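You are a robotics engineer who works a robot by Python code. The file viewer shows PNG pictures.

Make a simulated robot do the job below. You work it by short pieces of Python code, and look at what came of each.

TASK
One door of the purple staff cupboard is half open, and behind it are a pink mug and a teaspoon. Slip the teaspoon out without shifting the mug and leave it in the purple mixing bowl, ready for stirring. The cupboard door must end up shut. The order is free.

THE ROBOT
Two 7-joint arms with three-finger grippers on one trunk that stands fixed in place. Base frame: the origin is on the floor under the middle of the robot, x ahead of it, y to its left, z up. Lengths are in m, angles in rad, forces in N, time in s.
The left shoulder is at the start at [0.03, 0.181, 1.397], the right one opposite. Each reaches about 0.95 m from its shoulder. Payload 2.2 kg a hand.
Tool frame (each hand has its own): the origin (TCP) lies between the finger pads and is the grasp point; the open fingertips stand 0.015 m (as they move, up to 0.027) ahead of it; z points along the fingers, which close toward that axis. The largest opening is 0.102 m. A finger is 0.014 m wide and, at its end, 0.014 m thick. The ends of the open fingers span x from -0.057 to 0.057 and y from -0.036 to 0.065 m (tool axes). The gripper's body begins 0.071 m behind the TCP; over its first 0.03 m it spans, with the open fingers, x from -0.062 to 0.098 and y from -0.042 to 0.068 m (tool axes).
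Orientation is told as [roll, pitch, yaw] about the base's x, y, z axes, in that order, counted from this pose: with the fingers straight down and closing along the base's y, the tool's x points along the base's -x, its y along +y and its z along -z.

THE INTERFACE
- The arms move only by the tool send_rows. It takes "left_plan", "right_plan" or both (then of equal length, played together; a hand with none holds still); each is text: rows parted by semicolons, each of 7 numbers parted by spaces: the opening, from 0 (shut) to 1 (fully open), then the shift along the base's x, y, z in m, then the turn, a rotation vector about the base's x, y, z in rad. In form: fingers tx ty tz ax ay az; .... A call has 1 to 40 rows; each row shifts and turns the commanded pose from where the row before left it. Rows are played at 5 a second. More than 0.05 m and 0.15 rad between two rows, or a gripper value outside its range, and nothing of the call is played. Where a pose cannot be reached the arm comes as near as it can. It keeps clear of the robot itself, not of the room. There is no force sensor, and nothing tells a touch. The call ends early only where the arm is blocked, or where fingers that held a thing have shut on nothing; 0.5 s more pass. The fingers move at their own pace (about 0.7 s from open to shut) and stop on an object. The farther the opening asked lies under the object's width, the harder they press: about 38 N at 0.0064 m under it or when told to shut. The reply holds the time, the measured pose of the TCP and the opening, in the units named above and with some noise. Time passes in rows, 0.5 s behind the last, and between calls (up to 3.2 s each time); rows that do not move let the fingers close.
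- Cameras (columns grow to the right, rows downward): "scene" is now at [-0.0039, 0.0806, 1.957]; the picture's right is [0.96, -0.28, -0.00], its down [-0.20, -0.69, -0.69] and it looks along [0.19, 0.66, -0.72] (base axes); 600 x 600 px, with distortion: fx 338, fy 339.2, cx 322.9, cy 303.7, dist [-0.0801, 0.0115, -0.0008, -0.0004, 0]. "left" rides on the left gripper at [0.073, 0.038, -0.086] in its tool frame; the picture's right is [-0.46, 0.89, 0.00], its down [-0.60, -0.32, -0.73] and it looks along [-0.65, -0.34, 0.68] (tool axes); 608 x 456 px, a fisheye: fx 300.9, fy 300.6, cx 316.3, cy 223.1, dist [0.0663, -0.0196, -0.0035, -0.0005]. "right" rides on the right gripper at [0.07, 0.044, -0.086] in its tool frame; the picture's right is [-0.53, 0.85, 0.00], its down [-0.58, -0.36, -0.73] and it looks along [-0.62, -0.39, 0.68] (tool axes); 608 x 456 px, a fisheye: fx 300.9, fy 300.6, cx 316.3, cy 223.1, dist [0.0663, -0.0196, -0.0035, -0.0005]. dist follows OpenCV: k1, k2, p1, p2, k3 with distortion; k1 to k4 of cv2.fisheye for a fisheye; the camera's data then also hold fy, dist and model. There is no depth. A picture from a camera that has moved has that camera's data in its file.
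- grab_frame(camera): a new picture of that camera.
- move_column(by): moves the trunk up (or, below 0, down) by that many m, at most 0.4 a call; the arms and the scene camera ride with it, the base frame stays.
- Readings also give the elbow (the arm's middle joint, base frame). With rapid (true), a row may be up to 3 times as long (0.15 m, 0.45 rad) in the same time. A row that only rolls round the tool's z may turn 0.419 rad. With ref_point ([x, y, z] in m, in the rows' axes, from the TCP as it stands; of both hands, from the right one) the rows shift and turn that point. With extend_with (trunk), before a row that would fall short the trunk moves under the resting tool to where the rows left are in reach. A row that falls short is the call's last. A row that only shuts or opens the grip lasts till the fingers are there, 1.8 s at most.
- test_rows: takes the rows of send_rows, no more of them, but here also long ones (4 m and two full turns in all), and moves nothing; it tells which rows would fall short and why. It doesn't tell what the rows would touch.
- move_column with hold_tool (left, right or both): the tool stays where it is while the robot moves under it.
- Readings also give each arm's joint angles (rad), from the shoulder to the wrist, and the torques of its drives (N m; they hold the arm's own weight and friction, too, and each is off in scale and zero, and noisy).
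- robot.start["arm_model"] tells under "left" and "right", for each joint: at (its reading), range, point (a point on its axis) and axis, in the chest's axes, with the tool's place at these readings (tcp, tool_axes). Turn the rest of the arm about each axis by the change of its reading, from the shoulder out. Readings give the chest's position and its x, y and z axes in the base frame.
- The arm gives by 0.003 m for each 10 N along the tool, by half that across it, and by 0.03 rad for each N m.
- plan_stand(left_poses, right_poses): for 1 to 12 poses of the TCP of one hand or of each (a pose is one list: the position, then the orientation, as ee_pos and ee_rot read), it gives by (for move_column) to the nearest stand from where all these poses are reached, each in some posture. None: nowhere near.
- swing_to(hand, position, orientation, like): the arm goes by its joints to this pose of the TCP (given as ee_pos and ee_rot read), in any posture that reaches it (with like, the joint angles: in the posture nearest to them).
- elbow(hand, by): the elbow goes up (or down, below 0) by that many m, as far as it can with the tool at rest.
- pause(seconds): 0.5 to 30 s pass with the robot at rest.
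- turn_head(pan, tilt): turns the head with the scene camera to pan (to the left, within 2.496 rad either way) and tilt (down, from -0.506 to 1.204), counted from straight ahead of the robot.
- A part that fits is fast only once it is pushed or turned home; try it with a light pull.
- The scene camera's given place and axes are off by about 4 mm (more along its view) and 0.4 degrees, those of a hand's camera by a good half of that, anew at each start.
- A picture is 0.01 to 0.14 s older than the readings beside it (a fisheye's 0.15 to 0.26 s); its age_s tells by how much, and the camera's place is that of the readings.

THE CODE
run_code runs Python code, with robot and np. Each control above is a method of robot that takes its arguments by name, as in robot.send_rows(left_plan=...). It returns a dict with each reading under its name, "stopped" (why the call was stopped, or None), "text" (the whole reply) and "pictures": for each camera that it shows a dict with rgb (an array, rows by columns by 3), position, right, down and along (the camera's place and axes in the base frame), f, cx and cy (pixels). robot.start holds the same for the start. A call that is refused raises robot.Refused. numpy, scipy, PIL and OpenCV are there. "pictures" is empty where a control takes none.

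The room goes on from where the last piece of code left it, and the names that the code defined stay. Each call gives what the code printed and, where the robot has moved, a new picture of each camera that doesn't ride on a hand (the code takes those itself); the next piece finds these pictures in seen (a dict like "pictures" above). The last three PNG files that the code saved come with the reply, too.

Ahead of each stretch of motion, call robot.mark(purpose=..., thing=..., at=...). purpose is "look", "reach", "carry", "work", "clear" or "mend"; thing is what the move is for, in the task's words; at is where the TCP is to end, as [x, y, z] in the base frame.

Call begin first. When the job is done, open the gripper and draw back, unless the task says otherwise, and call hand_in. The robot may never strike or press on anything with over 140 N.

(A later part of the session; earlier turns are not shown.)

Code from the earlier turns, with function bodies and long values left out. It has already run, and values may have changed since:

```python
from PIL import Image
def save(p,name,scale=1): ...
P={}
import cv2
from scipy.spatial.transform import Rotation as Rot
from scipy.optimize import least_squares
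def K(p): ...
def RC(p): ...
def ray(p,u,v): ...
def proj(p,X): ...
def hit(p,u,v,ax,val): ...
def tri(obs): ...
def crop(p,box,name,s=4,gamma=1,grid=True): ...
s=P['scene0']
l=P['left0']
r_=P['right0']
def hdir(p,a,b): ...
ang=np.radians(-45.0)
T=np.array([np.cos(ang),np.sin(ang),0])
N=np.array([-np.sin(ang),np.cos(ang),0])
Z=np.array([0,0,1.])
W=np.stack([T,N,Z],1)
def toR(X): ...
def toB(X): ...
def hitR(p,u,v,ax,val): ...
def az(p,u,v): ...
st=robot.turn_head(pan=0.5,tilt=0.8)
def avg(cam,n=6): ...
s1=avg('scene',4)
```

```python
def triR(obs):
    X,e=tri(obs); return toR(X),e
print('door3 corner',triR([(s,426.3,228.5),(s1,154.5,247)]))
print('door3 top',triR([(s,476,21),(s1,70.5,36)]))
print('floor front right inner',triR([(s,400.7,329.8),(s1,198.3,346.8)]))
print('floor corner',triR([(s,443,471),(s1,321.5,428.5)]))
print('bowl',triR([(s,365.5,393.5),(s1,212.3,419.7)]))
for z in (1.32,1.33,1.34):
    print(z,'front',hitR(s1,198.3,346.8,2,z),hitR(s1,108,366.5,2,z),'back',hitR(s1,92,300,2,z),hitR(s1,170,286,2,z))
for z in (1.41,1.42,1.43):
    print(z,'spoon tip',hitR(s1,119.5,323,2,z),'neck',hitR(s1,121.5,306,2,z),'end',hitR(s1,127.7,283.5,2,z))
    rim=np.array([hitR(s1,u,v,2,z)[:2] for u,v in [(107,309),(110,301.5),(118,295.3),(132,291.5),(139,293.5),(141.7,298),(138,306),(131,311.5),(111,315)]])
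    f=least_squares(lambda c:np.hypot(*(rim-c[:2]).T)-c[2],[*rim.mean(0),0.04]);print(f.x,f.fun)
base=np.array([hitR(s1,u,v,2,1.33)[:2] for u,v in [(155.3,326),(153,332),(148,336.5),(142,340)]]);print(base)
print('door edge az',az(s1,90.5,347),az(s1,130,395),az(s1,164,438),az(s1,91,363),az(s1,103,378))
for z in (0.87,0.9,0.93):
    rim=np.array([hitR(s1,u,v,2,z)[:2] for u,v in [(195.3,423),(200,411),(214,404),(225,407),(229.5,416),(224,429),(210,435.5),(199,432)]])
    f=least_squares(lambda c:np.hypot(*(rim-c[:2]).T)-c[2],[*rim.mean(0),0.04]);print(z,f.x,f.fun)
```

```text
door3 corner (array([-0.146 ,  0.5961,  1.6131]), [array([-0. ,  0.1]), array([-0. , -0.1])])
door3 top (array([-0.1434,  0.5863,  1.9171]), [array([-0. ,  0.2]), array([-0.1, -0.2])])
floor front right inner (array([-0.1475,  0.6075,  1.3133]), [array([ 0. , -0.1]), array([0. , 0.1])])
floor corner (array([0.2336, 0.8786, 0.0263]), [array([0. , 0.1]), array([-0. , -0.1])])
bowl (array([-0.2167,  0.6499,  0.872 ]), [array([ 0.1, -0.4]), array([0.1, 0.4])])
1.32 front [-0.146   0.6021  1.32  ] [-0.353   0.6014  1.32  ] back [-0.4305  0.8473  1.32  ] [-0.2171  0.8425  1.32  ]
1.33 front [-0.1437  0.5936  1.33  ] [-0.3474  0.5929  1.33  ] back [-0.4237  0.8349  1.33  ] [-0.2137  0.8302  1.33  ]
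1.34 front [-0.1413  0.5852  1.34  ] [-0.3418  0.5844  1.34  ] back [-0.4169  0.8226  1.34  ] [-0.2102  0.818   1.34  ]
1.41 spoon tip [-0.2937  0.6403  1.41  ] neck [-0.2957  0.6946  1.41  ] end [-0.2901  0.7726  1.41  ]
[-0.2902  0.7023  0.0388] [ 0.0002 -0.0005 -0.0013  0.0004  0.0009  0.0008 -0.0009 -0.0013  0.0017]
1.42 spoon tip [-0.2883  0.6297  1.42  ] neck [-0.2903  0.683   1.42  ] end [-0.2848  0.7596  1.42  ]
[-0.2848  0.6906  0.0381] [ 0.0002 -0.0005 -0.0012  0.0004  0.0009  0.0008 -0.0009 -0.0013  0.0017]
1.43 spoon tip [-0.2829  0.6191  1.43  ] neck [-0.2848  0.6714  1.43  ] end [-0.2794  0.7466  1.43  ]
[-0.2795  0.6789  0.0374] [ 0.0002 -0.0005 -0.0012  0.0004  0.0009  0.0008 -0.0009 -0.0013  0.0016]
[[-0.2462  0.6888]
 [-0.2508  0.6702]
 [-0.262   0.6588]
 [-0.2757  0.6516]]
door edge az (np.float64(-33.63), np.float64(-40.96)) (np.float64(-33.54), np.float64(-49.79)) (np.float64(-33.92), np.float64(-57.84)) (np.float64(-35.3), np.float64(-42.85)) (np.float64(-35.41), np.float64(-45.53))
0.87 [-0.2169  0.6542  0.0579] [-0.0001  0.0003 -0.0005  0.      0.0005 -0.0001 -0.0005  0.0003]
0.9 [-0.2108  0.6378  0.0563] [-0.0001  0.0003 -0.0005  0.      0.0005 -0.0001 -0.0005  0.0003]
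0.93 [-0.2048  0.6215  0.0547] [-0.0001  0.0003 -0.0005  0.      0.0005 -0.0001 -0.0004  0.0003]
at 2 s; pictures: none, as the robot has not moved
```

```python
AM=robot.start['arm_model']['left']
q_at=np.array(AM['at']);QR=np.array(AM['range']);PT=np.array(AM['point']);AX=np.array(AM['axis']);AX/=np.linalg.norm(AX,axis=1)[:,None]
R0=np.diag([-1.,1,-1])
def Rof(rpy): return Rot.from_euler('xyz',rpy).as_matrix()@R0
def rpyof(R): return Rot.from_matrix(R@R0.T).as_euler('xyz')
CH=np.array(st['chest position']);CA=np.array(st['chest axes']).T
def fk(q,dz=0):
    R=W.T@CA;t=W.T@(CH+[0,0,dz]);pts=[];axs=[]
    for i in range(7):
        pts.append(R@PT[i]+t);axs.append(R@AX[i])
        Ri=Rot.from_rotvec(AX[i]*(q[i]-q_at[i])).as_matrix()
        t=t+R@(PT[i]-Ri@PT[i]);R=R@Ri
    return R@np.array(AM['tcp'])+t,R@np.array(AM['tool_axes']).T,np.array(pts),np.array(axs)
def ik(q,p,R,dz=0):
    q=q.copy()
    for it in range(60):
        x,Rx,pts,axs=fk(q,dz)
        e=np.r_[p-x,0.3*Rot.from_matrix(R@Rx.T).as_rotvec()]
        if np.linalg.norm(e)<2e-4:break
        J=np.r_[np.cross(axs,x-pts).T,0.3*axs.T]
        dq=J.T@np.linalg.solve(J@J.T+1e-4*np.eye(6),e)
        q=np.clip(q+dq*min(1,0.2/abs(dq).max()),QR[:,0]+.02,QR[:,1]-.02)
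    return q,np.linalg.norm(e)
def pose(st): return toR(st['left_ee_pos']),W.T@Rof(st['left_ee_rot'])
def ori(pitch,yaw,roll):
    # room axes; yaw + = pointing to the left of +b ; roll 0 = tool x up/forward, y to the right
    p=np.radians(pitch)
    z=np.array([0,np.cos(p),-np.sin(p)]);y=np.array([1.,0,0]);x=np.cross(y,z)
    return Rot.from_euler('z',yaw,degrees=True).as_matrix()@np.stack([x,y,z],1)@Rot.from_euler('z',roll,degrees=True).as_matrix()
q0=np.array(st['left_joint angles']);x,Rx,pts,axs=fk(q0);print(x,pose(st)[0]);print(pts)
print(Rot.from_matrix(ori(90,0,0).T@pose(st)[1]).as_rotvec(degrees=True))
HINGE=np.array([-0.44,0.598])
def boxd(X,lo,hi):
    d=np.maximum(np.array(lo)-X,X-np.array(hi));return np.linalg.norm(np.maximum(d,0),axis=1)+np.minimum(d.max(1),0)
BOX={'upper':([-1.05,0.587,1.612],[-0.13,0.89,1.93]),'ceil':([-1.05,0.603,1.60],[-0.13,0.89,1.62]),'left':([-1.05,0.587,1.30],[-0.43,0.89,1.62]),
'side':([-0.15,0.603,1.30],[-0.128,0.89,1.62]),'floor':([-0.45,0.603,1.295],[-0.13,0.89,1.318]),'h3':([-0.195,0.55,1.65],[-0.17,0.59,1.77]),'h2':([-0.495,0.55,1.65],[-0.47,0.59,1.77]),'h5':([-0.495,0.55,1.35],[-0.47,0.59,1.47]),
'board':([-1.1,0.45,0.78],[0.13,0.84,0.84]),'wall':([0.22,0.36,0],[0.4,0.9,2.2])}
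def spheres(q,dz=0,r=0.02):
    x,R,p,a=fk(q,dz);S=[]
    def seg(n,A,B,ra,rb,k=6):
        for t in np.linspace(0,1,k):S.append((n,A+(B-A)*t,ra+(rb-ra)*t))
    seg('up1',p[1],p[2],.055,.055);seg('up2',p[2],p[3],.055,.053);seg('fore0',p[3],p[4],.053,.055,3);seg('fore',p[4],p[5],.052,.042,8)
    seg('wrist',p[5],x-0.14*R[:,2],.043,.038,4);seg('body',x-.125*R[:,2],x-.09*R[:,2],.048,.048,3)
    seg('cam',x+R@[.08,.042,-.095],x+R@[.04,.02,-.13],.023,.015,3)
    for an in (90,210,330):
        u=np.array([np.cos(np.radians(an)),np.sin(np.radians(an)),0])
        seg('fing',x+R@(u*r+[0,0,.019]),x+R@(u*r+[0,0,-.015]),.007,.007,4);seg('link',x+R@(u*(r+.01)+[0,0,-.018]),x+R@(u*.035+[0,0,-.07]),.009,.009,4)
    return [s_[0] for s_ in S],np.array([s_[1] for s_ in S]),np.array([s_[2] for s_ in S])
def doorfr(th):
    t=np.radians(th);return np.array([np.cos(t),-np.sin(t)]),np.array([np.sin(t),np.cos(t)])
def clear(q,th,dz=0,r=0.02,top=3):
    n,C,rad=spheres(q,dz,r);out=[]
    for k,(lo,hi) in BOX.items():
        d=boxd(C,lo,hi)-rad;i=d.argmin();out.append((round(float(d[i]),3),k,n[i]))
    u,v=doorfr(th);D=np.c_[(C[:,:2]-HINGE)@u,(C[:,:2]-HINGE)@v,C[:,2]]
    for k,lo,hi in (('door',[0,-.009,1.31],[.298,.009,1.612]),('dh',[.245,-.045,1.35],[.27,0,1.47])):
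        d=boxd(D,lo,hi)-rad;i=d.argmin();out.append((round(float(d[i]),3),k,n[i]))
    return sorted(out)[:top]
from PIL import ImageDraw
def overlay(p,q,name,r=0.058):
    im=Image.fromarray(p['rgb']).resize((1200,1200));d=ImageDraw.Draw(im)
    n,C,rad=spheres(q,0,r)
    for c,rr in zip(C,rad):
        B=toB(c);uv=proj(p,B)[0]*2+.5;R_=2*p['f']*rr/((B-p['position'])@p['along'])
        d.ellipse([uv[0]-R_,uv[1]-R_,uv[0]+R_,uv[1]+R_],outline='yellow')
    im.save(name)
overlay(s,q0,'a.png')
print(clear(q0,44,r=.058))
for th in (44,60,70,75):
  for roll in (0,-60):
    q,e=ik(q0,np.array([-0.292,0.70,1.42]),ori(47,0,roll));print(th,roll,q,e,fk(q)[2][3],clear(q,th))
```

```text
[-0.0543  0.5665  1.6266] [-0.0537  0.5701  1.6245]
[[-0.0667  0.1087  1.2396]
 [-0.1073  0.1493  1.3969]
 [-0.1467  0.2043  1.5715]
 [-0.1856  0.2624  1.7492]
 [-0.1537  0.359   1.8069]
 [-0.0545  0.5665  1.8551]
 [-0.0544  0.5664  1.7851]]
[  -0.1234    0.1072 -135.1146]
[(0.008, 'h3', 'cam'), (0.018, 'upper', 'link'), (0.026, 'side', 'fing')]
44 0 [ 1.1319 -0.4242  0.6719  1.5003  0.3509  0.3991 -2.982 ] 0.2586613721647529 [-0.1921  0.2375  1.7172] [(-0.02, 'door', 'fore'), (0.006, 'upper', 'wrist'), (0.01, 'ceil', 'wrist')]
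44 -60 [ 1.1358 -0.0848  0.0182  1.9107  0.4724  0.3143 -2.922 ] 6.001545056538116e-05 [-0.2014  0.2491  1.747 ] [(-0.015, 'door', 'fore'), (0.007, 'upper', 'wrist'), (0.01, 'ceil', 'wrist')]
60 0 [ 1.1319 -0.4242  0.6719  1.5003  0.3509  0.3991 -2.982 ] 0.2586613721647529 [-0.1921  0.2375  1.7172] [(0.006, 'upper', 'wrist'), (0.01, 'ceil', 'wrist'), (0.029, 'door', 'fore')]
60 -60 [ 1.1358 -0.0848  0.0182  1.9107  0.4724  0.3143 -2.922 ] 6.001545056538116e-05 [-0.2014  0.2491  1.747 ] [(0.007, 'upper', 'wrist'), (0.01, 'ceil', 'wrist'), (0.032, 'door', 'fore')]
70 0 [ 1.1319 -0.4242  0.6719  1.5003  0.3509  0.3991 -2.982 ] 0.2586613721647529 [-0.1921  0.2375  1.7172] [(0.006, 'upper', 'wrist'), (0.01, 'ceil', 'wrist'), (0.06, 'h3', 'fore')]
70 -60 [ 1.1358 -0.0848  0.0182  1.9107  0.4724  0.3143 -2.922 ] 6.001545056538116e-05 [-0.2014  0.2491  1.747 ] [(0.007, 'upper', 'wrist'), (0.01, 'ceil', 'wrist'), (0.06, 'h3', 'fore')]
75 0 [ 1.1319 -0.4242  0.6719  1.5003  0.3509  0.3991 -2.982 ] 0.2586613721647529 [-0.1921  0.2375  1.7172] [(0.006, 'upper', 'wrist'), (0.01, 'ceil', 'wrist'), (0.06, 'h3', 'fore')]
75 -60 [ 1.1358 -0.0848  0.0182  1.9107  0.4724  0.3143 -2.922 ] 6.001545056538116e-05 [-0.2014  0.2491  1.747 ] [(0.007, 'upper', 'wrist'), (0.01, 'ceil', 'wrist'), (0.06, 'h3', 'fore')]
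at 2 s; pictures: a.png
```

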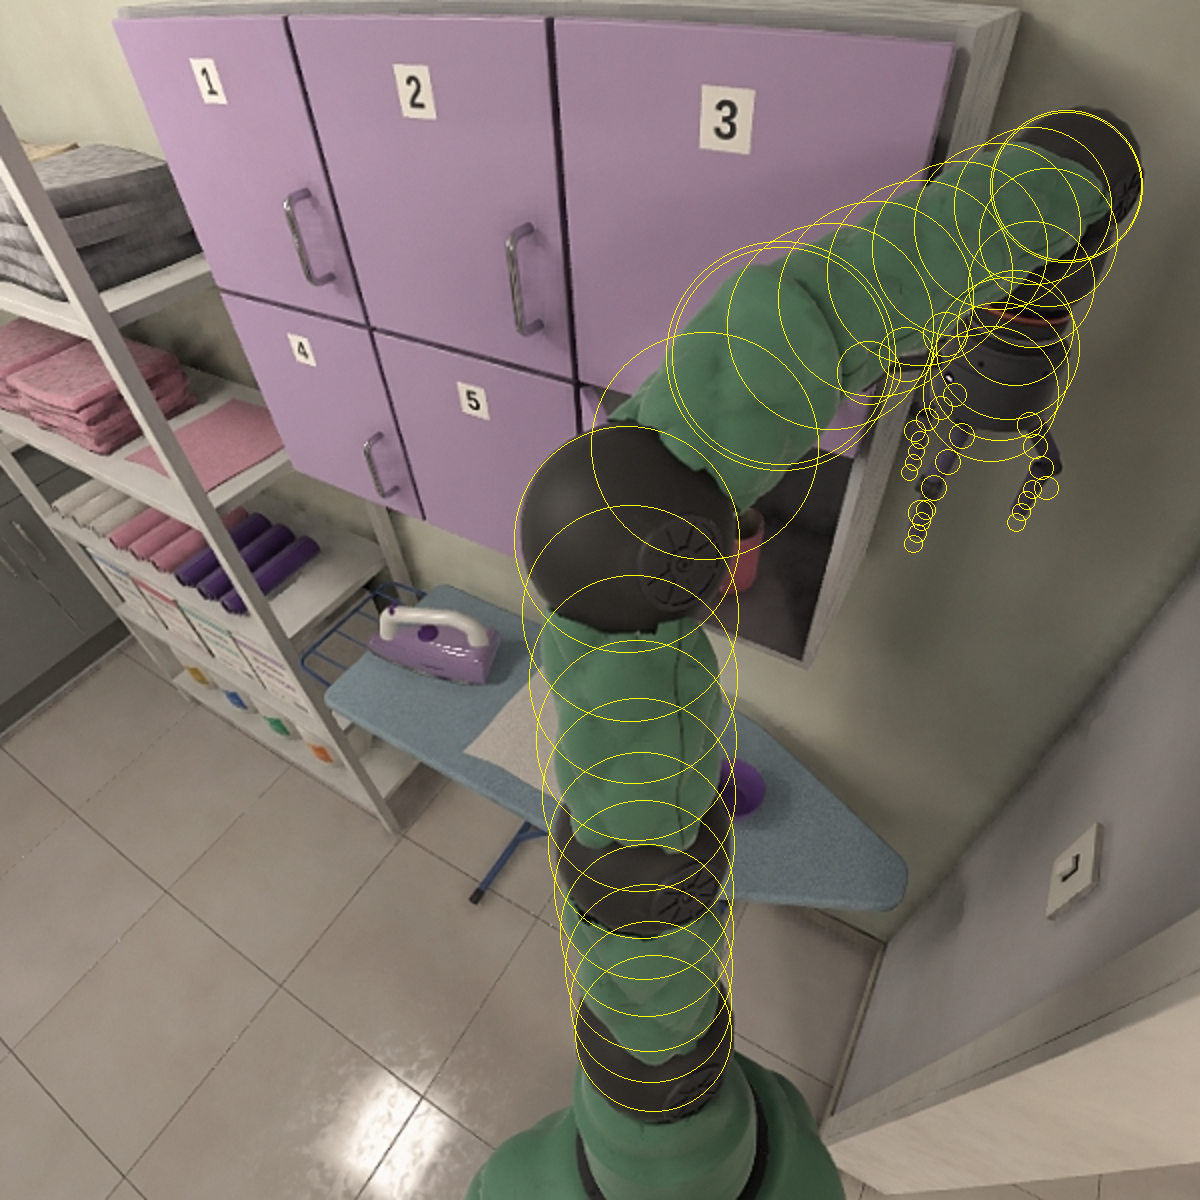

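```python
from scipy.interpolate import PchipInterpolator, CubicSpline
def path(keys,v=0.03,w=0.11,acc=3,dec=4):
    # keys: rows of a,b,z,pitch,yaw,roll,grip[,speed]; smooth path, eased ends
    keys=np.array([list(k)+[v]*(8-len(k)) for k in keys],float)
    d=np.maximum(np.linalg.norm(np.diff(keys[:,:3],axis=0),axis=1),0.2*np.radians(np.abs(np.diff(keys[:,3:6],axis=0)).max(1)))
    u=np.r_[0,np.cumsum(np.maximum(d,1e-4))];f=PchipInterpolator(u,keys)
    uu=np.linspace(0,u[-1],400);F=f(uu);Rs=[ori(*k[3:6]) for k in F]
    dt=np.maximum(np.linalg.norm(np.diff(F[:,:3],axis=0),axis=1)/F[1:,7],[Rot.from_matrix(Rs[i+1]@Rs[i].T).magnitude()/w for i in range(399)])+1e-9
    tt=np.r_[0,np.cumsum(dt)];n=1
    while True:
        i=np.arange(n);sp=np.minimum(1,np.minimum((i+1)/acc,(n-i)/dec))
        if sp.sum()>=tt[-1]:break
        n+=1
    G=f(np.interp(np.cumsum(sp)/sp.sum()*tt[-1],tt,uu))
    return [(g[:3],ori(*g[3:6]),float(np.clip(g[6],0,1))) for g in G]
def rows(p0,R0_,pl):
    out=[]
    for p,R,g in pl:
        out.append(' '.join('%.5f'%x for x in [g,*toB(p-p0),*toB(Rot.from_matrix(R@R0_.T).as_rotvec())]));p0,R0_=p,R
    return '; '.join(out)
def sim(q,pl,th,dz=0,every=3,top=2):
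    for i,(p,R,g) in enumerate(pl):
        q,e=ik(q,p,R,dz)
        if i%every==0 or i==len(pl)-1: print(i,np.round(p,3),np.round(q,2),'ERR%.3f'%e if e>.002 else '',clear(q,th,dz,.007+.051*g,top))
    return q
def onDoor(th,rad,off):
    u,v=doorfr(th);return HINGE+rad*u+off*v
p0,Rn=pose(st);G=0.22
k1=[[*p0,90,0,-135,1,.03],[-.08,.515,1.618,90,0,-128,.7,.035],[-.16,.485,1.61,90,0,-110,.3,.035],[*onDoor(41,.22,.034),1.606,90,0,-92,G,.015]]+[[*onDoor(t,.22,.034),1.606,90,0,-90,G,.018] for t in (50,61,72)]
pl1=path(k1);print(len(pl1));q1=sim(q0,pl1,44,every=2)
print(robot.test_rows(left_plan=rows(p0,Rn,pl1))['text'])
for dz in (0,-.12,-.25):
    print('dz',dz)
    g=np.array([-.293,.69,1.425]);zz=ori(46,0,-90)[:,2]
    k2=[k1[-1][:7],[*(g-.12*zz),50,0,-90,G],[*(g-.05*zz),46,0,-90,G],[*g,46,0,-90,G]]
    q2=sim(q1,path(k2),72,dz,every=5)
    k3=[k2[-1],[*(g-.05*zz),46,0,-90,0],[-.25,.5,1.42,60,0,-90,0],[-.23,.5,1.2,70,0,-90,0],[-.22,.58,1.0,55,0,-90,0],[-.217,.65,.885,35,0,-90,0]]
    q3=sim(q2,path(k3),72,dz,every=4)
```

```text
19
0 [-0.056  0.561  1.624] [ 0.25  0.04 -0.18  1.42 -0.35  1.76 -0.34]  [(0.008, 'h3', 'cam'), (0.019, 'upper', 'link')]
2 [-0.08   0.515  1.618] [ 0.25 -0.11 -0.17  1.59 -0.34  1.74 -0.45]  [(0.026, 'upper', 'link'), (0.028, 'h3', 'cam')]
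4 [-0.132  0.49   1.612] [ 0.39 -0.22 -0.18  1.68 -0.33  1.72 -0.79]  [(0.023, 'h3', 'body'), (0.049, 'upper', 'body')]
6 [-0.188  0.483  1.608] [ 0.61 -0.26 -0.2   1.7  -0.29  1.69 -1.21]  [(0.019, 'h3', 'body'), (0.046, 'door', 'link')]
8 [-0.233  0.481  1.606] [ 0.81 -0.26 -0.21  1.68 -0.24  1.67 -1.57]  [(0.017, 'door', 'link'), (0.03, 'h3', 'body')]
10 [-0.26   0.472  1.606] [ 0.94 -0.27 -0.21  1.68 -0.2   1.66 -1.76]  [(0.001, 'door', 'fing'), (0.051, 'upper', 'cam')]
12 [-0.278  0.445  1.606] [ 1.07 -0.32 -0.22  1.72 -0.17  1.65 -1.89]  [(-0.009, 'door', 'fing'), (0.077, 'upper', 'cam')]
14 [-0.304  0.422  1.606] [ 1.25 -0.35 -0.22  1.74 -0.11  1.64 -2.06]  [(0.003, 'door', 'fing'), (0.099, 'h2', 'cam')]
16 [-0.328  0.405  1.606] [ 1.42 -0.35 -0.22  1.73 -0.05  1.63 -2.22]  [(0.025, 'door', 'link'), (0.097, 'h2', 'cam')]
18 [-0.34   0.399  1.606] [ 1.5  -0.34 -0.22  1.72 -0.03  1.63 -2.29]  [(0.037, 'door', 'link'), (0.097, 'h2', 'cam')]
every row is in reach
dz 0
0 [-0.337  0.407  1.605] [ 1.49 -0.35 -0.22  1.73 -0.01  1.6  -2.28]  [(0.001, 'door', 'link'), (0.094, 'h2', 'cam')]
5 [-0.303  0.526  1.562] [ 1.29 -0.41 -0.15  1.93  0.18  1.01 -2.18]  [(0.034, 'door', 'cam'), (0.04, 'upper', 'link')]
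10 [-0.293  0.641  1.477] [ 1.19 -0.27 -0.02  2.01  0.45  0.44 -2.39]  [(0.002, 'ceil', 'cam'), (0.007, 'upper', 'body')]
14 [-0.293  0.69   1.425] [ 1.15 -0.12  0.03  1.94  0.55  0.31 -2.48]  [(0.015, 'upper', 'wrist'), (0.019, 'ceil', 'wrist')]
0 [-0.293  0.685  1.433] [ 1.15 -0.14  0.02  1.95  0.53  0.33 -2.46]  [(0.013, 'upper', 'wrist'), (0.018, 'ceil', 'wrist')]
4 [-0.283  0.592  1.454] [ 1.23 -0.37  0.    2.14  0.49  0.44 -2.45]  [(0.03, 'door', 'cam'), (0.039, 'ceil', 'cam')]
8 [-0.248  0.5    1.411] [ 1.2  -0.51  0.    2.34  0.18  0.54 -2.16]  [(0.042, 'door', 'cam'), (0.099, 'dh', 'body')]
12 [-0.236  0.5    1.296] [ 1.16 -0.34  0.14  2.38  0.07  0.28 -2.06]  [(0.057, 'door', 'cam'), (0.083, 'floor', 'fing')]
16 [-0.229  0.501  1.181] [ 1.18 -0.37  0.74  2.09  0.37  0.05 -2.37]  [(0.065, 'door', 'fore0'), (0.073, 'floor', 'cam')]
20 [-0.223  0.541  1.073] [ 1.2  -0.78  1.64  1.31  1.01  0.1  -2.98] ERR0.123 [(0.019, 'floor', 'cam'), (0.069, 'door', 'cam')]
24 [-0.219  0.596  0.97 ] [ 1.35 -1.45  1.64  1.48  1.68  0.54 -2.98] ERR0.539 [(0.018, 'door', 'cam'), (0.059, 'dh', 'wrist')]
28 [-0.217  0.646  0.891] [ 1.37 -0.65  1.64  0.79  1.95  0.81 -2.98] ERR0.618 [(-0.018, 'left', 'cam'), (-0.002, 'door', 'wrist')]
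29 [-0.217  0.65   0.885] [ 1.37 -0.64  1.64  0.76  1.96  0.83 -2.98] ERR0.631 [(-0.02, 'left', 'cam'), (-0.004, 'door', 'wrist')]
dz -0.12
0 [-0.337  0.407  1.605] [ 1.46 -0.17 -0.33  1.29 -0.02  1.98 -2.26]  [(0.001, 'door', 'link'), (0.094, 'h2', 'cam')]
5 [-0.303  0.526  1.562] [ 1.22 -0.29 -0.29  1.6   0.1   1.35 -2.05]  [(0.034, 'door', 'cam'), (0.04, 'upper', 'link')]
10 [-0.293  0.641  1.477] [ 1.13 -0.25 -0.17  1.81  0.2   0.75 -2.09]  [(0.002, 'ceil', 'cam'), (0.007, 'upper', 'body')]
14 [-0.293  0.69   1.425] [ 1.1  -0.14 -0.13  1.79  0.2   0.6  -2.09]  [(0.015, 'upper', 'wrist'), (0.019, 'ceil', 'wrist')]
0 [-0.293  0.685  1.433] [ 1.1  -0.16 -0.13  1.79  0.2   0.62 -2.09]  [(0.013, 'upper', 'wrist'), (0.018, 'ceil', 'wrist')]
4 [-0.283  0.592  1.454] [ 1.16 -0.37 -0.16  1.95  0.22  0.75 -2.12]  [(0.03, 'door', 'cam'), (0.039, 'ceil', 'cam')]
8 [-0.248  0.5    1.411] [ 1.1  -0.53 -0.15  2.14  0.03  0.89 -1.96]  [(0.042, 'door', 'cam'), (0.099, 'dh', 'body')]
12 [-0.236  0.5    1.296] [ 1.08 -0.46 -0.03  2.29 -0.05  0.68 -1.89]  [(0.057, 'door', 'cam'), (0.083, 'floor', 'fing')]
16 [-0.229  0.501  1.181] [ 1.12 -0.32  0.11  2.38 -0.06  0.33 -1.9 ]  [(0.069, 'door', 'cam'), (0.073, 'floor', 'cam')]
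20 [-0.223  0.541  1.073] [ 1.15 -0.63  1.11  1.81  0.5   0.09 -2.47]  [(0.078, 'door', 'fore0'), (0.097, 'dh', 'fore')]
24 [-0.219  0.596  0.97 ] [ 1.22 -1.45  1.64  1.46  1.32  0.27 -2.98] ERR0.374 [(-0.017, 'floor', 'fing'), (0.034, 'door', 'cam')]
28 [-0.217  0.646  0.891] [ 1.34 -1.45  1.64  1.45  1.88  0.73 -2.98] ERR0.563 [(0.039, 'door', 'cam'), (0.044, 'floor', 'link')]
29 [-0.217  0.65   0.885] [ 1.34 -1.35  1.64  1.38  1.91  0.76 -2.98] ERR0.567 [(0.034, 'floor', 'link'), (0.037, 'door', 'wrist')]
dz -0.25
0 [-0.337  0.407  1.605] [ 1.35 -0.02 -0.16  0.43 -0.1   1.93 -2.23] ERR0.219 [(-0.008, 'door', 'fing'), (0.085, 'h2', 'cam')]
5 [-0.303  0.526  1.562] [ 1.08 -0.09 -0.21  0.85  0.    1.82 -1.93]  [(0.034, 'door', 'cam'), (0.04, 'upper', 'link')]
10 [-0.293  0.641  1.477] [ 1.03 -0.25 -0.04  1.29  0.06  1.12 -1.92]  [(0.002, 'ceil', 'cam'), (0.007, 'upper', 'body')]
14 [-0.293  0.69   1.425] [ 1.02 -0.2   0.01  1.32  0.06  0.96 -1.92]  [(0.015, 'upper', 'wrist'), (0.019, 'ceil', 'wrist')]
0 [-0.293  0.685  1.433] [ 1.02 -0.2   0.01  1.32  0.06  0.99 -1.91]  [(0.013, 'upper', 'wrist'), (0.018, 'ceil', 'wrist')]
4 [-0.283  0.592  1.454] [ 1.05 -0.4  -0.01  1.46  0.07  1.11 -1.93]  [(0.03, 'door', 'cam'), (0.039, 'ceil', 'cam')]
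8 [-0.248  0.5    1.411] [ 0.92 -0.58  0.    1.66 -0.11  1.27 -1.79]  [(0.042, 'door', 'cam'), (0.099, 'dh', 'body')]
12 [-0.236  0.5    1.296] [ 0.96 -0.62  0.12  1.89 -0.12  1.08 -1.78]  [(0.057, 'door', 'cam'), (0.083, 'floor', 'fing')]
16 [-0.229  0.501  1.181] [ 1.03 -0.62  0.26  2.08 -0.11  0.79 -1.81]  [(0.069, 'door', 'cam'), (0.073, 'floor', 'cam')]
20 [-0.223  0.541  1.073] [ 1.07 -0.51  0.44  2.15 -0.02  0.3  -1.9 ]  [(0.084, 'door', 'fore'), (0.099, 'dh', 'fore')]
24 [-0.219  0.596  0.97 ] [ 1.11 -0.94  1.55  1.48  0.78  0.14 -2.72]  [(0.095, 'door', 'fore'), (0.106, 'board', 'fing')]
28 [-0.217  0.646  0.891] [ 1.25 -1.45  1.64  1.38  1.71  0.47 -2.98] ERR0.420 [(0.006, 'floor', 'link'), (0.052, 'door', 'cam')]
29 [-0.217  0.65   0.885] [ 1.26 -1.45  1.64  1.38  1.76  0.51 -2.98] ERR0.436 [(0.001, 'floor', 'link'), (0.053, 'door', 'cam')]
at 2 s; pictures: scene
```

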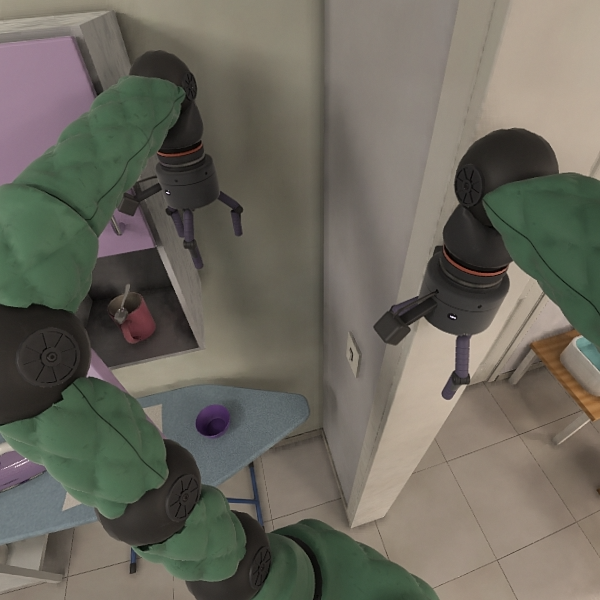

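```python
def brief(st):
    p,R=pose(st)
    print('stopped',st['stopped'],'t',st['clock'],'p',p,'z',R[:,2],'w',st['left_gripper_width']);print(' q',st['left_joint angles'],'tq',st['left_joint torques'],'elbow',toR(st['left_elbow']),'chest',st['chest position'])
def go(pl,**kw):
    global st,CH,CA,cmd
    st=robot.send_rows(left_plan=rows(cmd[0],cmd[1],pl),**kw)
    CH=np.array(st['chest position']);CA=np.array(st['chest axes']).T
    cmd=(pl[-1][0].copy(),pl[-1][1].copy());brief(st)
    p,R=pose(st);print(' err',p-cmd[0],Rot.from_matrix(R@cmd[1].T).as_rotvec(), list(st['pictures']))
    if st['stopped']: print(st['text'])
cmd=pose(st)
k1=[[*p0,90,0,-135,1,.03],[-.078,.512,1.619,90,0,-128,.7,.035],[-.16,.478,1.612,90,0,-110,.3,.035],[*onDoor(42,.225,.034),1.608,90,0,-92,G,.014]]+[[*onDoor(t,.22,.034),1.608,90,0,-90,G,.014] for t in (52,62,72)]
pl1=path(k1,dec=5)
robot.mark(purpose='work',thing='cupboard door',at=list(toB(pl1[-1][0])))
go(pl1)
print(st['text'])
s2=avg('scene',3);l2=avg('left',2)
save(s2,'a.png',2);save(l2,'b.png',2)
```

```text
stopped None t 7.0 p [-0.3398  0.3973  1.6097] z [-0.001 -0.002 -1.   ] w 0.0213
 q [1.517, -0.361, -0.197, 1.698, -0.019, 1.653, -2.306] tq [1.02, -8.66, -9.27, -9.27, 0.16, 0.1, 0.06] elbow [-0.1083  0.1443  1.7748] chest [0.0007, 0.0012, 1.3953]
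 err [-0.0002 -0.002   0.0017] [-0.002   0.001   0.0034] []
clock: 7.0
left_ee_pos: [0.0406, 0.5212, 1.6097]
left_ee_rot: [-0.002, 0.001, -0.782]
left_gripper_width: 0.0213
left_joint angles: [1.517, -0.361, -0.197, 1.698, -0.019, 1.653, -2.306]
left_joint torques: [1.02, -8.66, -9.27, -9.27, 0.16, 0.1, 0.06]
left_elbow: [0.0255, 0.1786, 1.7748]
right_ee_pos: [0.3431, 0.034, 1.6041]
right_ee_rot: [-0.003, 0.003, 0.001]
right_gripper_width: 0.0996
right_joint angles: [-0.846, 0.115, 0.232, 1.365, -0.23, 1.695, 0.848]
right_joint torques: [-3.72, -10.44, -13.42, -6.4, 0.07, 0.04, 0.01]
right_elbow: [0.1108, -0.2191, 1.754]
left joints allow a turn about the tool's z of: [0.698, -5.236]
trunk travel left (down, up): [-0.481, 0.059]
chest position: [0.0007, 0.0012, 1.3953]
chest axes: [[1.0, 0.0, -0.0012], [0.0, 1.0, -0.0011], [0.0012, 0.0011, 1.0]]
head pan, tilt: [0.501, 0.798]
at 7 s; pictures: scene, a.png, b.png
```

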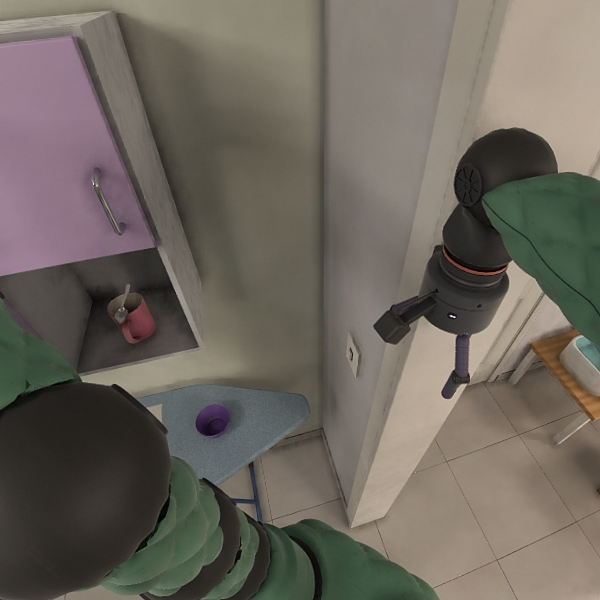

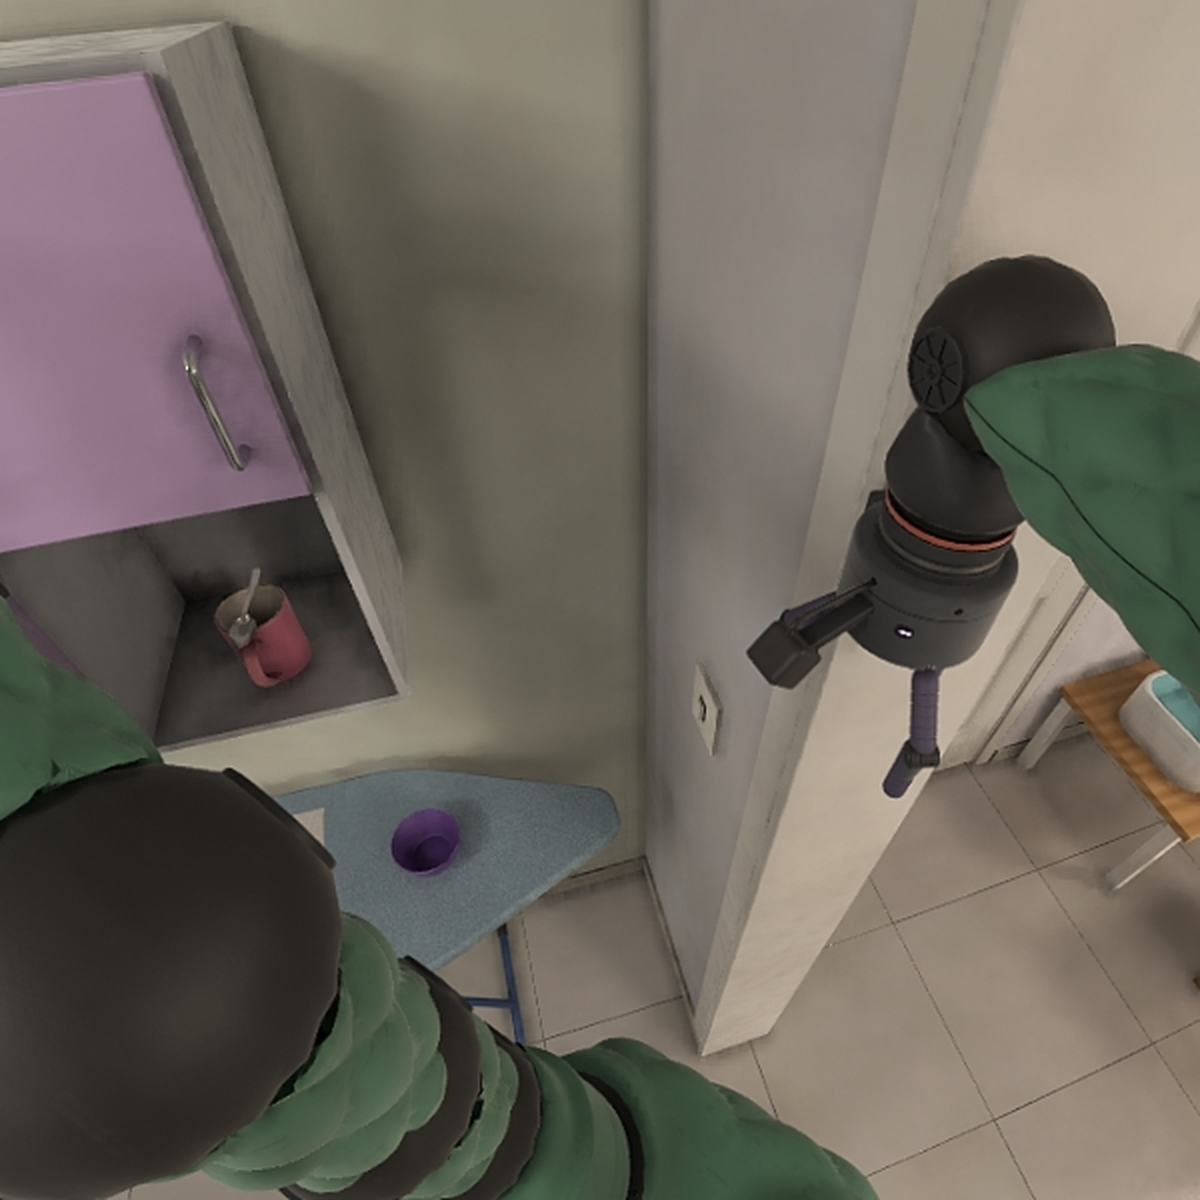

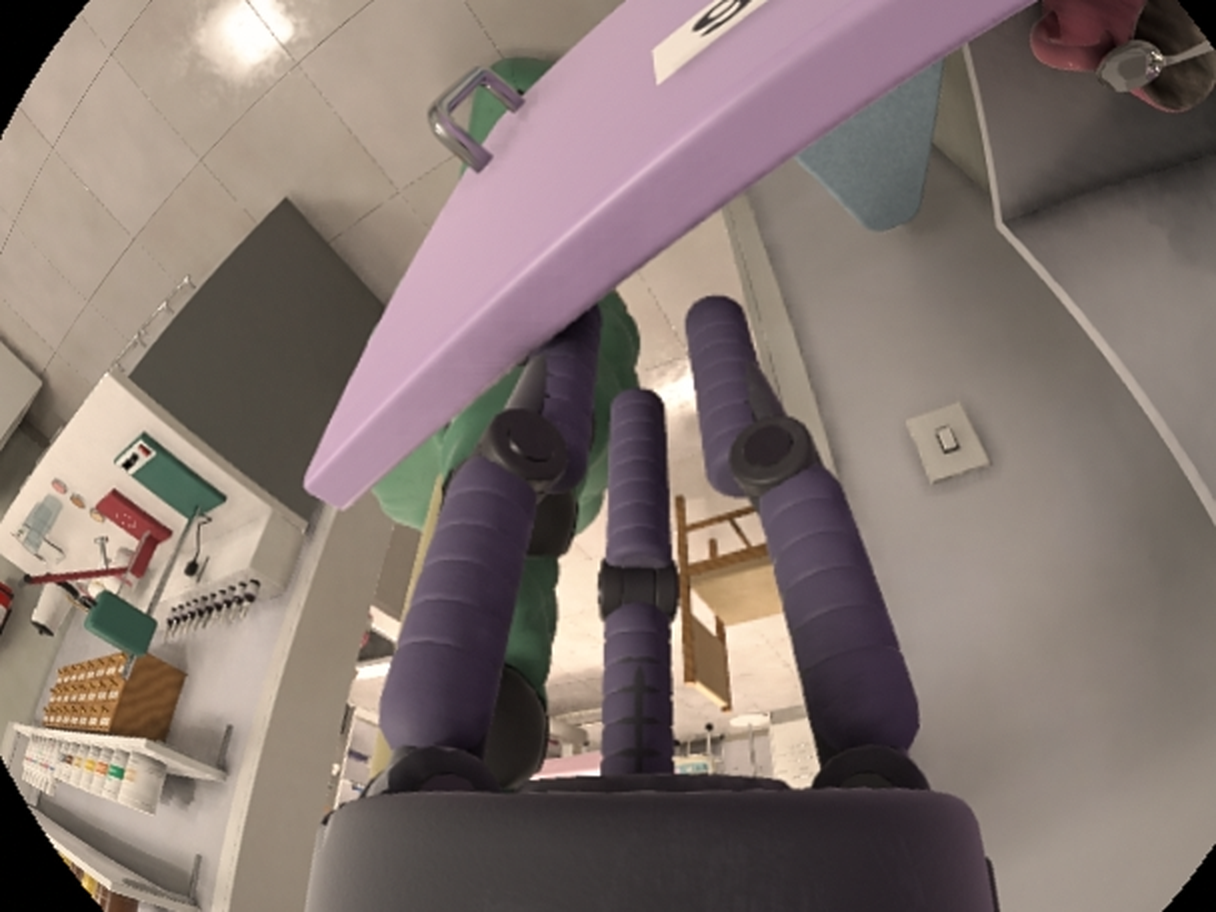

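```python
crop(l2,(470,0,608,125),'a.png',8,0.75)
crop(l2,(230,130,420,330),'b.png',6,0.7)
print('floor corner',triR([(s2,198.2,346.6),(l2,501,110.5)]))
print('tip',triR([(s2,119.5,323),(l2,548.5,36)]),'neck',triR([(s2,121.5,306.5),(l2,582,30)]))
for z in (1.605,1.612):
    D=np.array([hitR(l2,u,v,2,z) for u,v in [(170,254),(220,213),(310,140),(400,76),(483,22)]]);print(D,np.degrees(np.arctan2(D[-1,1]-D[0,1],D[0,0]-D[-1,0])),hitR(l2,152,243,2,z))
print(hitR(s2,78,372,2,1.314))
p,R=pose(st);print(R.T@(toR(l2['position'])-p), R.T@W.T@RC(l2))
```

```text
floor corner (array([-0.1455,  0.5974,  1.3252]), [array([0. , 0.1]), array([0.2, 0.1])])
tip (array([-0.2847,  0.6201,  1.4277]), [array([0. , 0.3]), array([0.6, 0.2])]) neck (array([-0.2837,  0.664 ,  1.4322]), [array([0. , 0.8]), array([1.7, 0.5])])
[[-0.3382  0.3076  1.605 ]
 [-0.3489  0.3549  1.605 ]
 [-0.3624  0.4077  1.605 ]
 [-0.371   0.444   1.605 ]
 [-0.3786  0.4747  1.605 ]] 76.39819270457551 [-0.3498  0.3053  1.605 ]
[[-0.3437  0.3173  1.612 ]
 [-0.3536  0.361   1.612 ]
 [-0.366   0.4098  1.612 ]
 [-0.374   0.4434  1.612 ]
 [-0.3811  0.4717  1.612 ]] 76.39819270457552 [-0.3544  0.3153  1.612 ]
[-0.4255  0.6084  1.314 ]
[ 0.0709  0.0383 -0.0871] [[-0.4651 -0.6029 -0.6482]
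 [ 0.8853 -0.3175 -0.3398]
 [-0.001  -0.7319  0.6813]]
at 7 s; pictures: a.png, b.png
```

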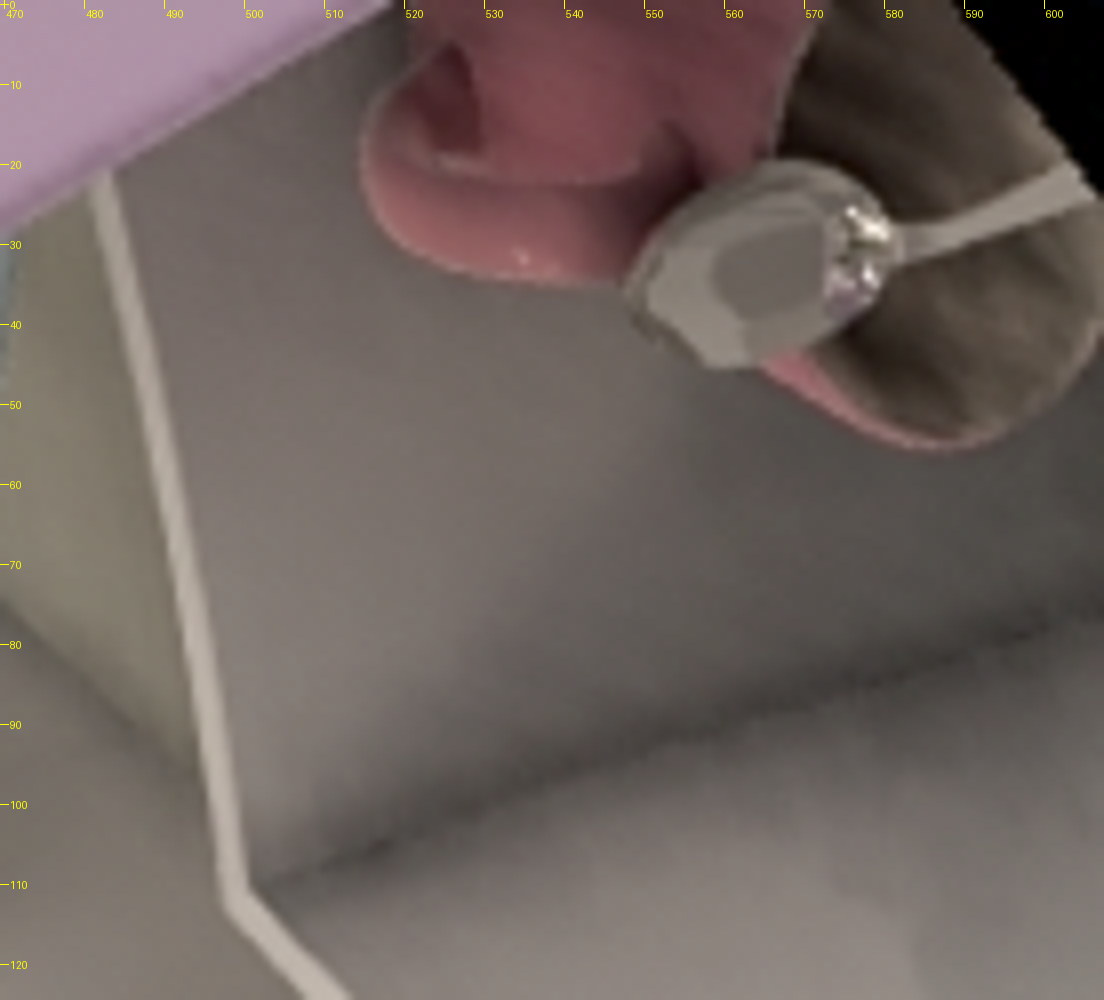

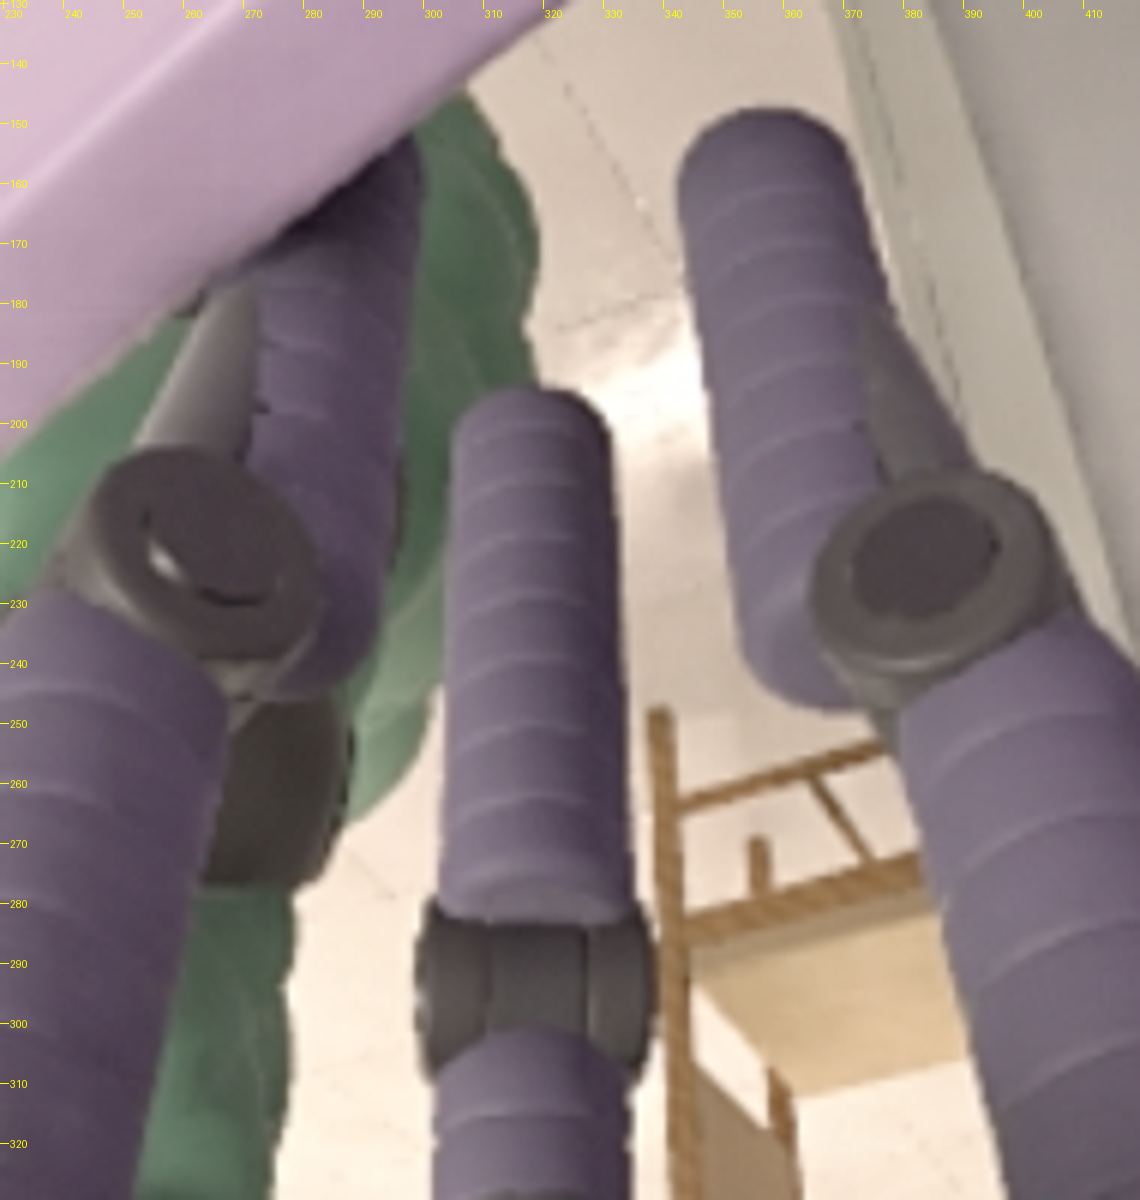

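```python
def look(n=4):
    rs=[robot.grab_frame(camera='left') for i in range(n)];ps=[r['pictures']['left'] for r in rs]
    p=dict(ps[-1]); p['rgb']=np.mean([q['rgb'].astype(float) for q in ps],0).round().astype(np.uint8)
    for k in('position','right','down','along'): p[k]=np.mean([q[k] for q in ps],0)
    if 'left_ee_pos' in rs[0]:
        p['tcp']=toR(np.mean([r['left_ee_pos'] for r in rs],0));p['R']=W.T@Rof(np.mean([r['left_ee_rot'] for r in rs],0));p['w']=rs[-1]['left_gripper_width']
    p['st']=rs[-1]
    return p
l2=look();print(l2['st']['text'][:200])
CP=l2['R'].T@(toR(l2['position'])-l2['tcp']);CR=l2['R'].T@W.T@RC(l2);print(CP,CR)
pp,RR=pose(robot.start);print(RR.T@(toR(l['position'])-pp))
def toolcam(p):
    c=dict(p);c['position']=CP;c['right'],c['down'],c['along']=CR.T;return c
def fingpts(an,r,zt,zb,fil=.003):
    c=np.array([np.cos(np.radians(an)),np.sin(np.radians(an))])*r;out=[]
    for ph in np.linspace(0,np.pi/2,5):
        rr=.007-fil+fil*np.cos(ph)
        for zz in (zt-fil+fil*np.sin(ph),zb+fil-fil*np.sin(ph)):
            out+= [[c[0]+rr*np.cos(t),c[1]+rr*np.sin(t),zz] for t in np.linspace(0,2*np.pi,36)]
    return np.array(out)
def fover(p,box,name,sc,r,zt,zb,extra=[],gamma=.7):
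    im=crop(p,box,name,sc,gamma);d=ImageDraw.Draw(im)
    for an in (90,210,330):
        uv=(proj(toolcam(p),fingpts(an,r,zt,zb))-box[:2]+.5)*sc
        h=cv2.convexHull(uv.astype(np.float32))[:,0];d.polygon([tuple(x) for x in h],outline='lime')
    for X in extra:
        uv=(proj(p,toB(X))[0]-box[:2]+.5)*sc;d.ellipse([uv[0]-2,uv[1]-2,uv[0]+2,uv[1]+2],fill='cyan')
    im.save(name)
fover(l2,(230,130,420,330),'a.png',6,.007+l2['w']/2,.026,-.016)
fover(l,(100,100,560,370),'b.png',3,.007+.05,.015,-.027)
```

```text
taken
Traceback (most recent call last):
  File "code12", line 11, in <module>
    CP=l2['R'].T@(toR(l2['position'])-l2['tcp']);CR=l2['R'].T@W.T@RC(l2);print(CP,CR)
       ~~^^^^^
KeyError: 'R'
at 7 s; pictures: none, as the robot has not moved
```

```python
pp,RR=pose(robot.start);CP=RR.T@(toR(l['position'])-pp);CR=RR.T@W.T@RC(l);print(CP,CR)
U_,_,V_=np.linalg.svd(CR);CR=U_@V_
def toolpose(p):
    U_,_,V_=np.linalg.svd(W.T@RC(p)@CR.T);R=U_@V_;return toR(p['position'])-R@CP,R
print(toolpose(l2)[0],pose(st)[0],cmd[0])
fover(l2,(230,130,420,330),'a.png',6,.007+.0213/2,.026,-.016)
fover(l,(100,100,560,370),'b.png',3,.007+.05,.015,-.027)
```

```text
[ 0.0712  0.0363 -0.0848] [[-0.4653 -0.6033 -0.6477]
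 [ 0.8851 -0.3163 -0.3412]
 [ 0.0009 -0.7321  0.6812]]
[-0.3394  0.3994  1.612 ] [-0.3398  0.3973  1.6097] [-0.3397  0.3993  1.608 ]
Traceback (most recent call last):
  File "code13", line 7, in <module>
    fover(l2,(230,130,420,330),'a.png',6,.007+.0213/2,.026,-.016)
    ^^^^^
NameError: name 'fover' is not defined
at 7 s; pictures: none, as the robot has not moved
```

```python
CP=np.array([0.073,0.038,-0.086])
def toolcam(p):
    c=dict(p);c['position']=CP;c['right'],c['down'],c['along']=CR.T;return c
def fingpts(an,r,zt,zb,fil=.003):
    c=np.array([np.cos(np.radians(an)),np.sin(np.radians(an))])*r;out=[]
    for ph in np.linspace(0,np.pi/2,5):
        rr=.007-fil+fil*np.cos(ph)
        for zz in (zt-fil+fil*np.sin(ph),zb+fil-fil*np.sin(ph)):
            out+= [[c[0]+rr*np.cos(t),c[1]+rr*np.sin(t),zz] for t in np.linspace(0,2*np.pi,36)]
    return np.array(out)
def fover(p,box,name,sc,r,zt,zb,extra=[],gamma=.7):
    im=crop(p,box,name,sc,gamma);d=ImageDraw.Draw(im)
    for an in (90,210,330):
        uv=(proj(toolcam(p),fingpts(an,r,zt,zb))-box[:2]+.5)*sc
        h=cv2.convexHull(uv.astype(np.float32))[:,0];d.polygon([tuple(x) for x in h],outline='lime')
    for X in extra:
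        uv=(proj(p,toB(X))[0]-box[:2]+.5)*sc;d.ellipse([uv[0]-2,uv[1]-2,uv[0]+2,uv[1]+2],fill='cyan')
    im.save(name)
print(toolpose(l2)[0],pose(st)[0],cmd[0]);print(toolpose(l)[0],pose(robot.start)[0])
print([robot.grab_frame(camera='left')['pictures']['left']['position'] for i in range(3)])
fover(l2,(230,130,420,330),'a.png',6,.007+.0213/2,.026,-.016)
fover(l,(100,100,560,370),'b.png',3,.007+.05,.015,-.027)
```

```text
[-0.3377  0.3978  1.6108] [-0.3398  0.3973  1.6097] [-0.3397  0.3993  1.608 ]
[-0.0514  0.57    1.6231] [-0.0539  0.5699  1.6243]
[array([0.0175, 0.5984, 1.6968]), array([0.0175, 0.5984, 1.6968]), array([0.0175, 0.5984, 1.6968])]
at 7 s; pictures: a.png, b.png
```

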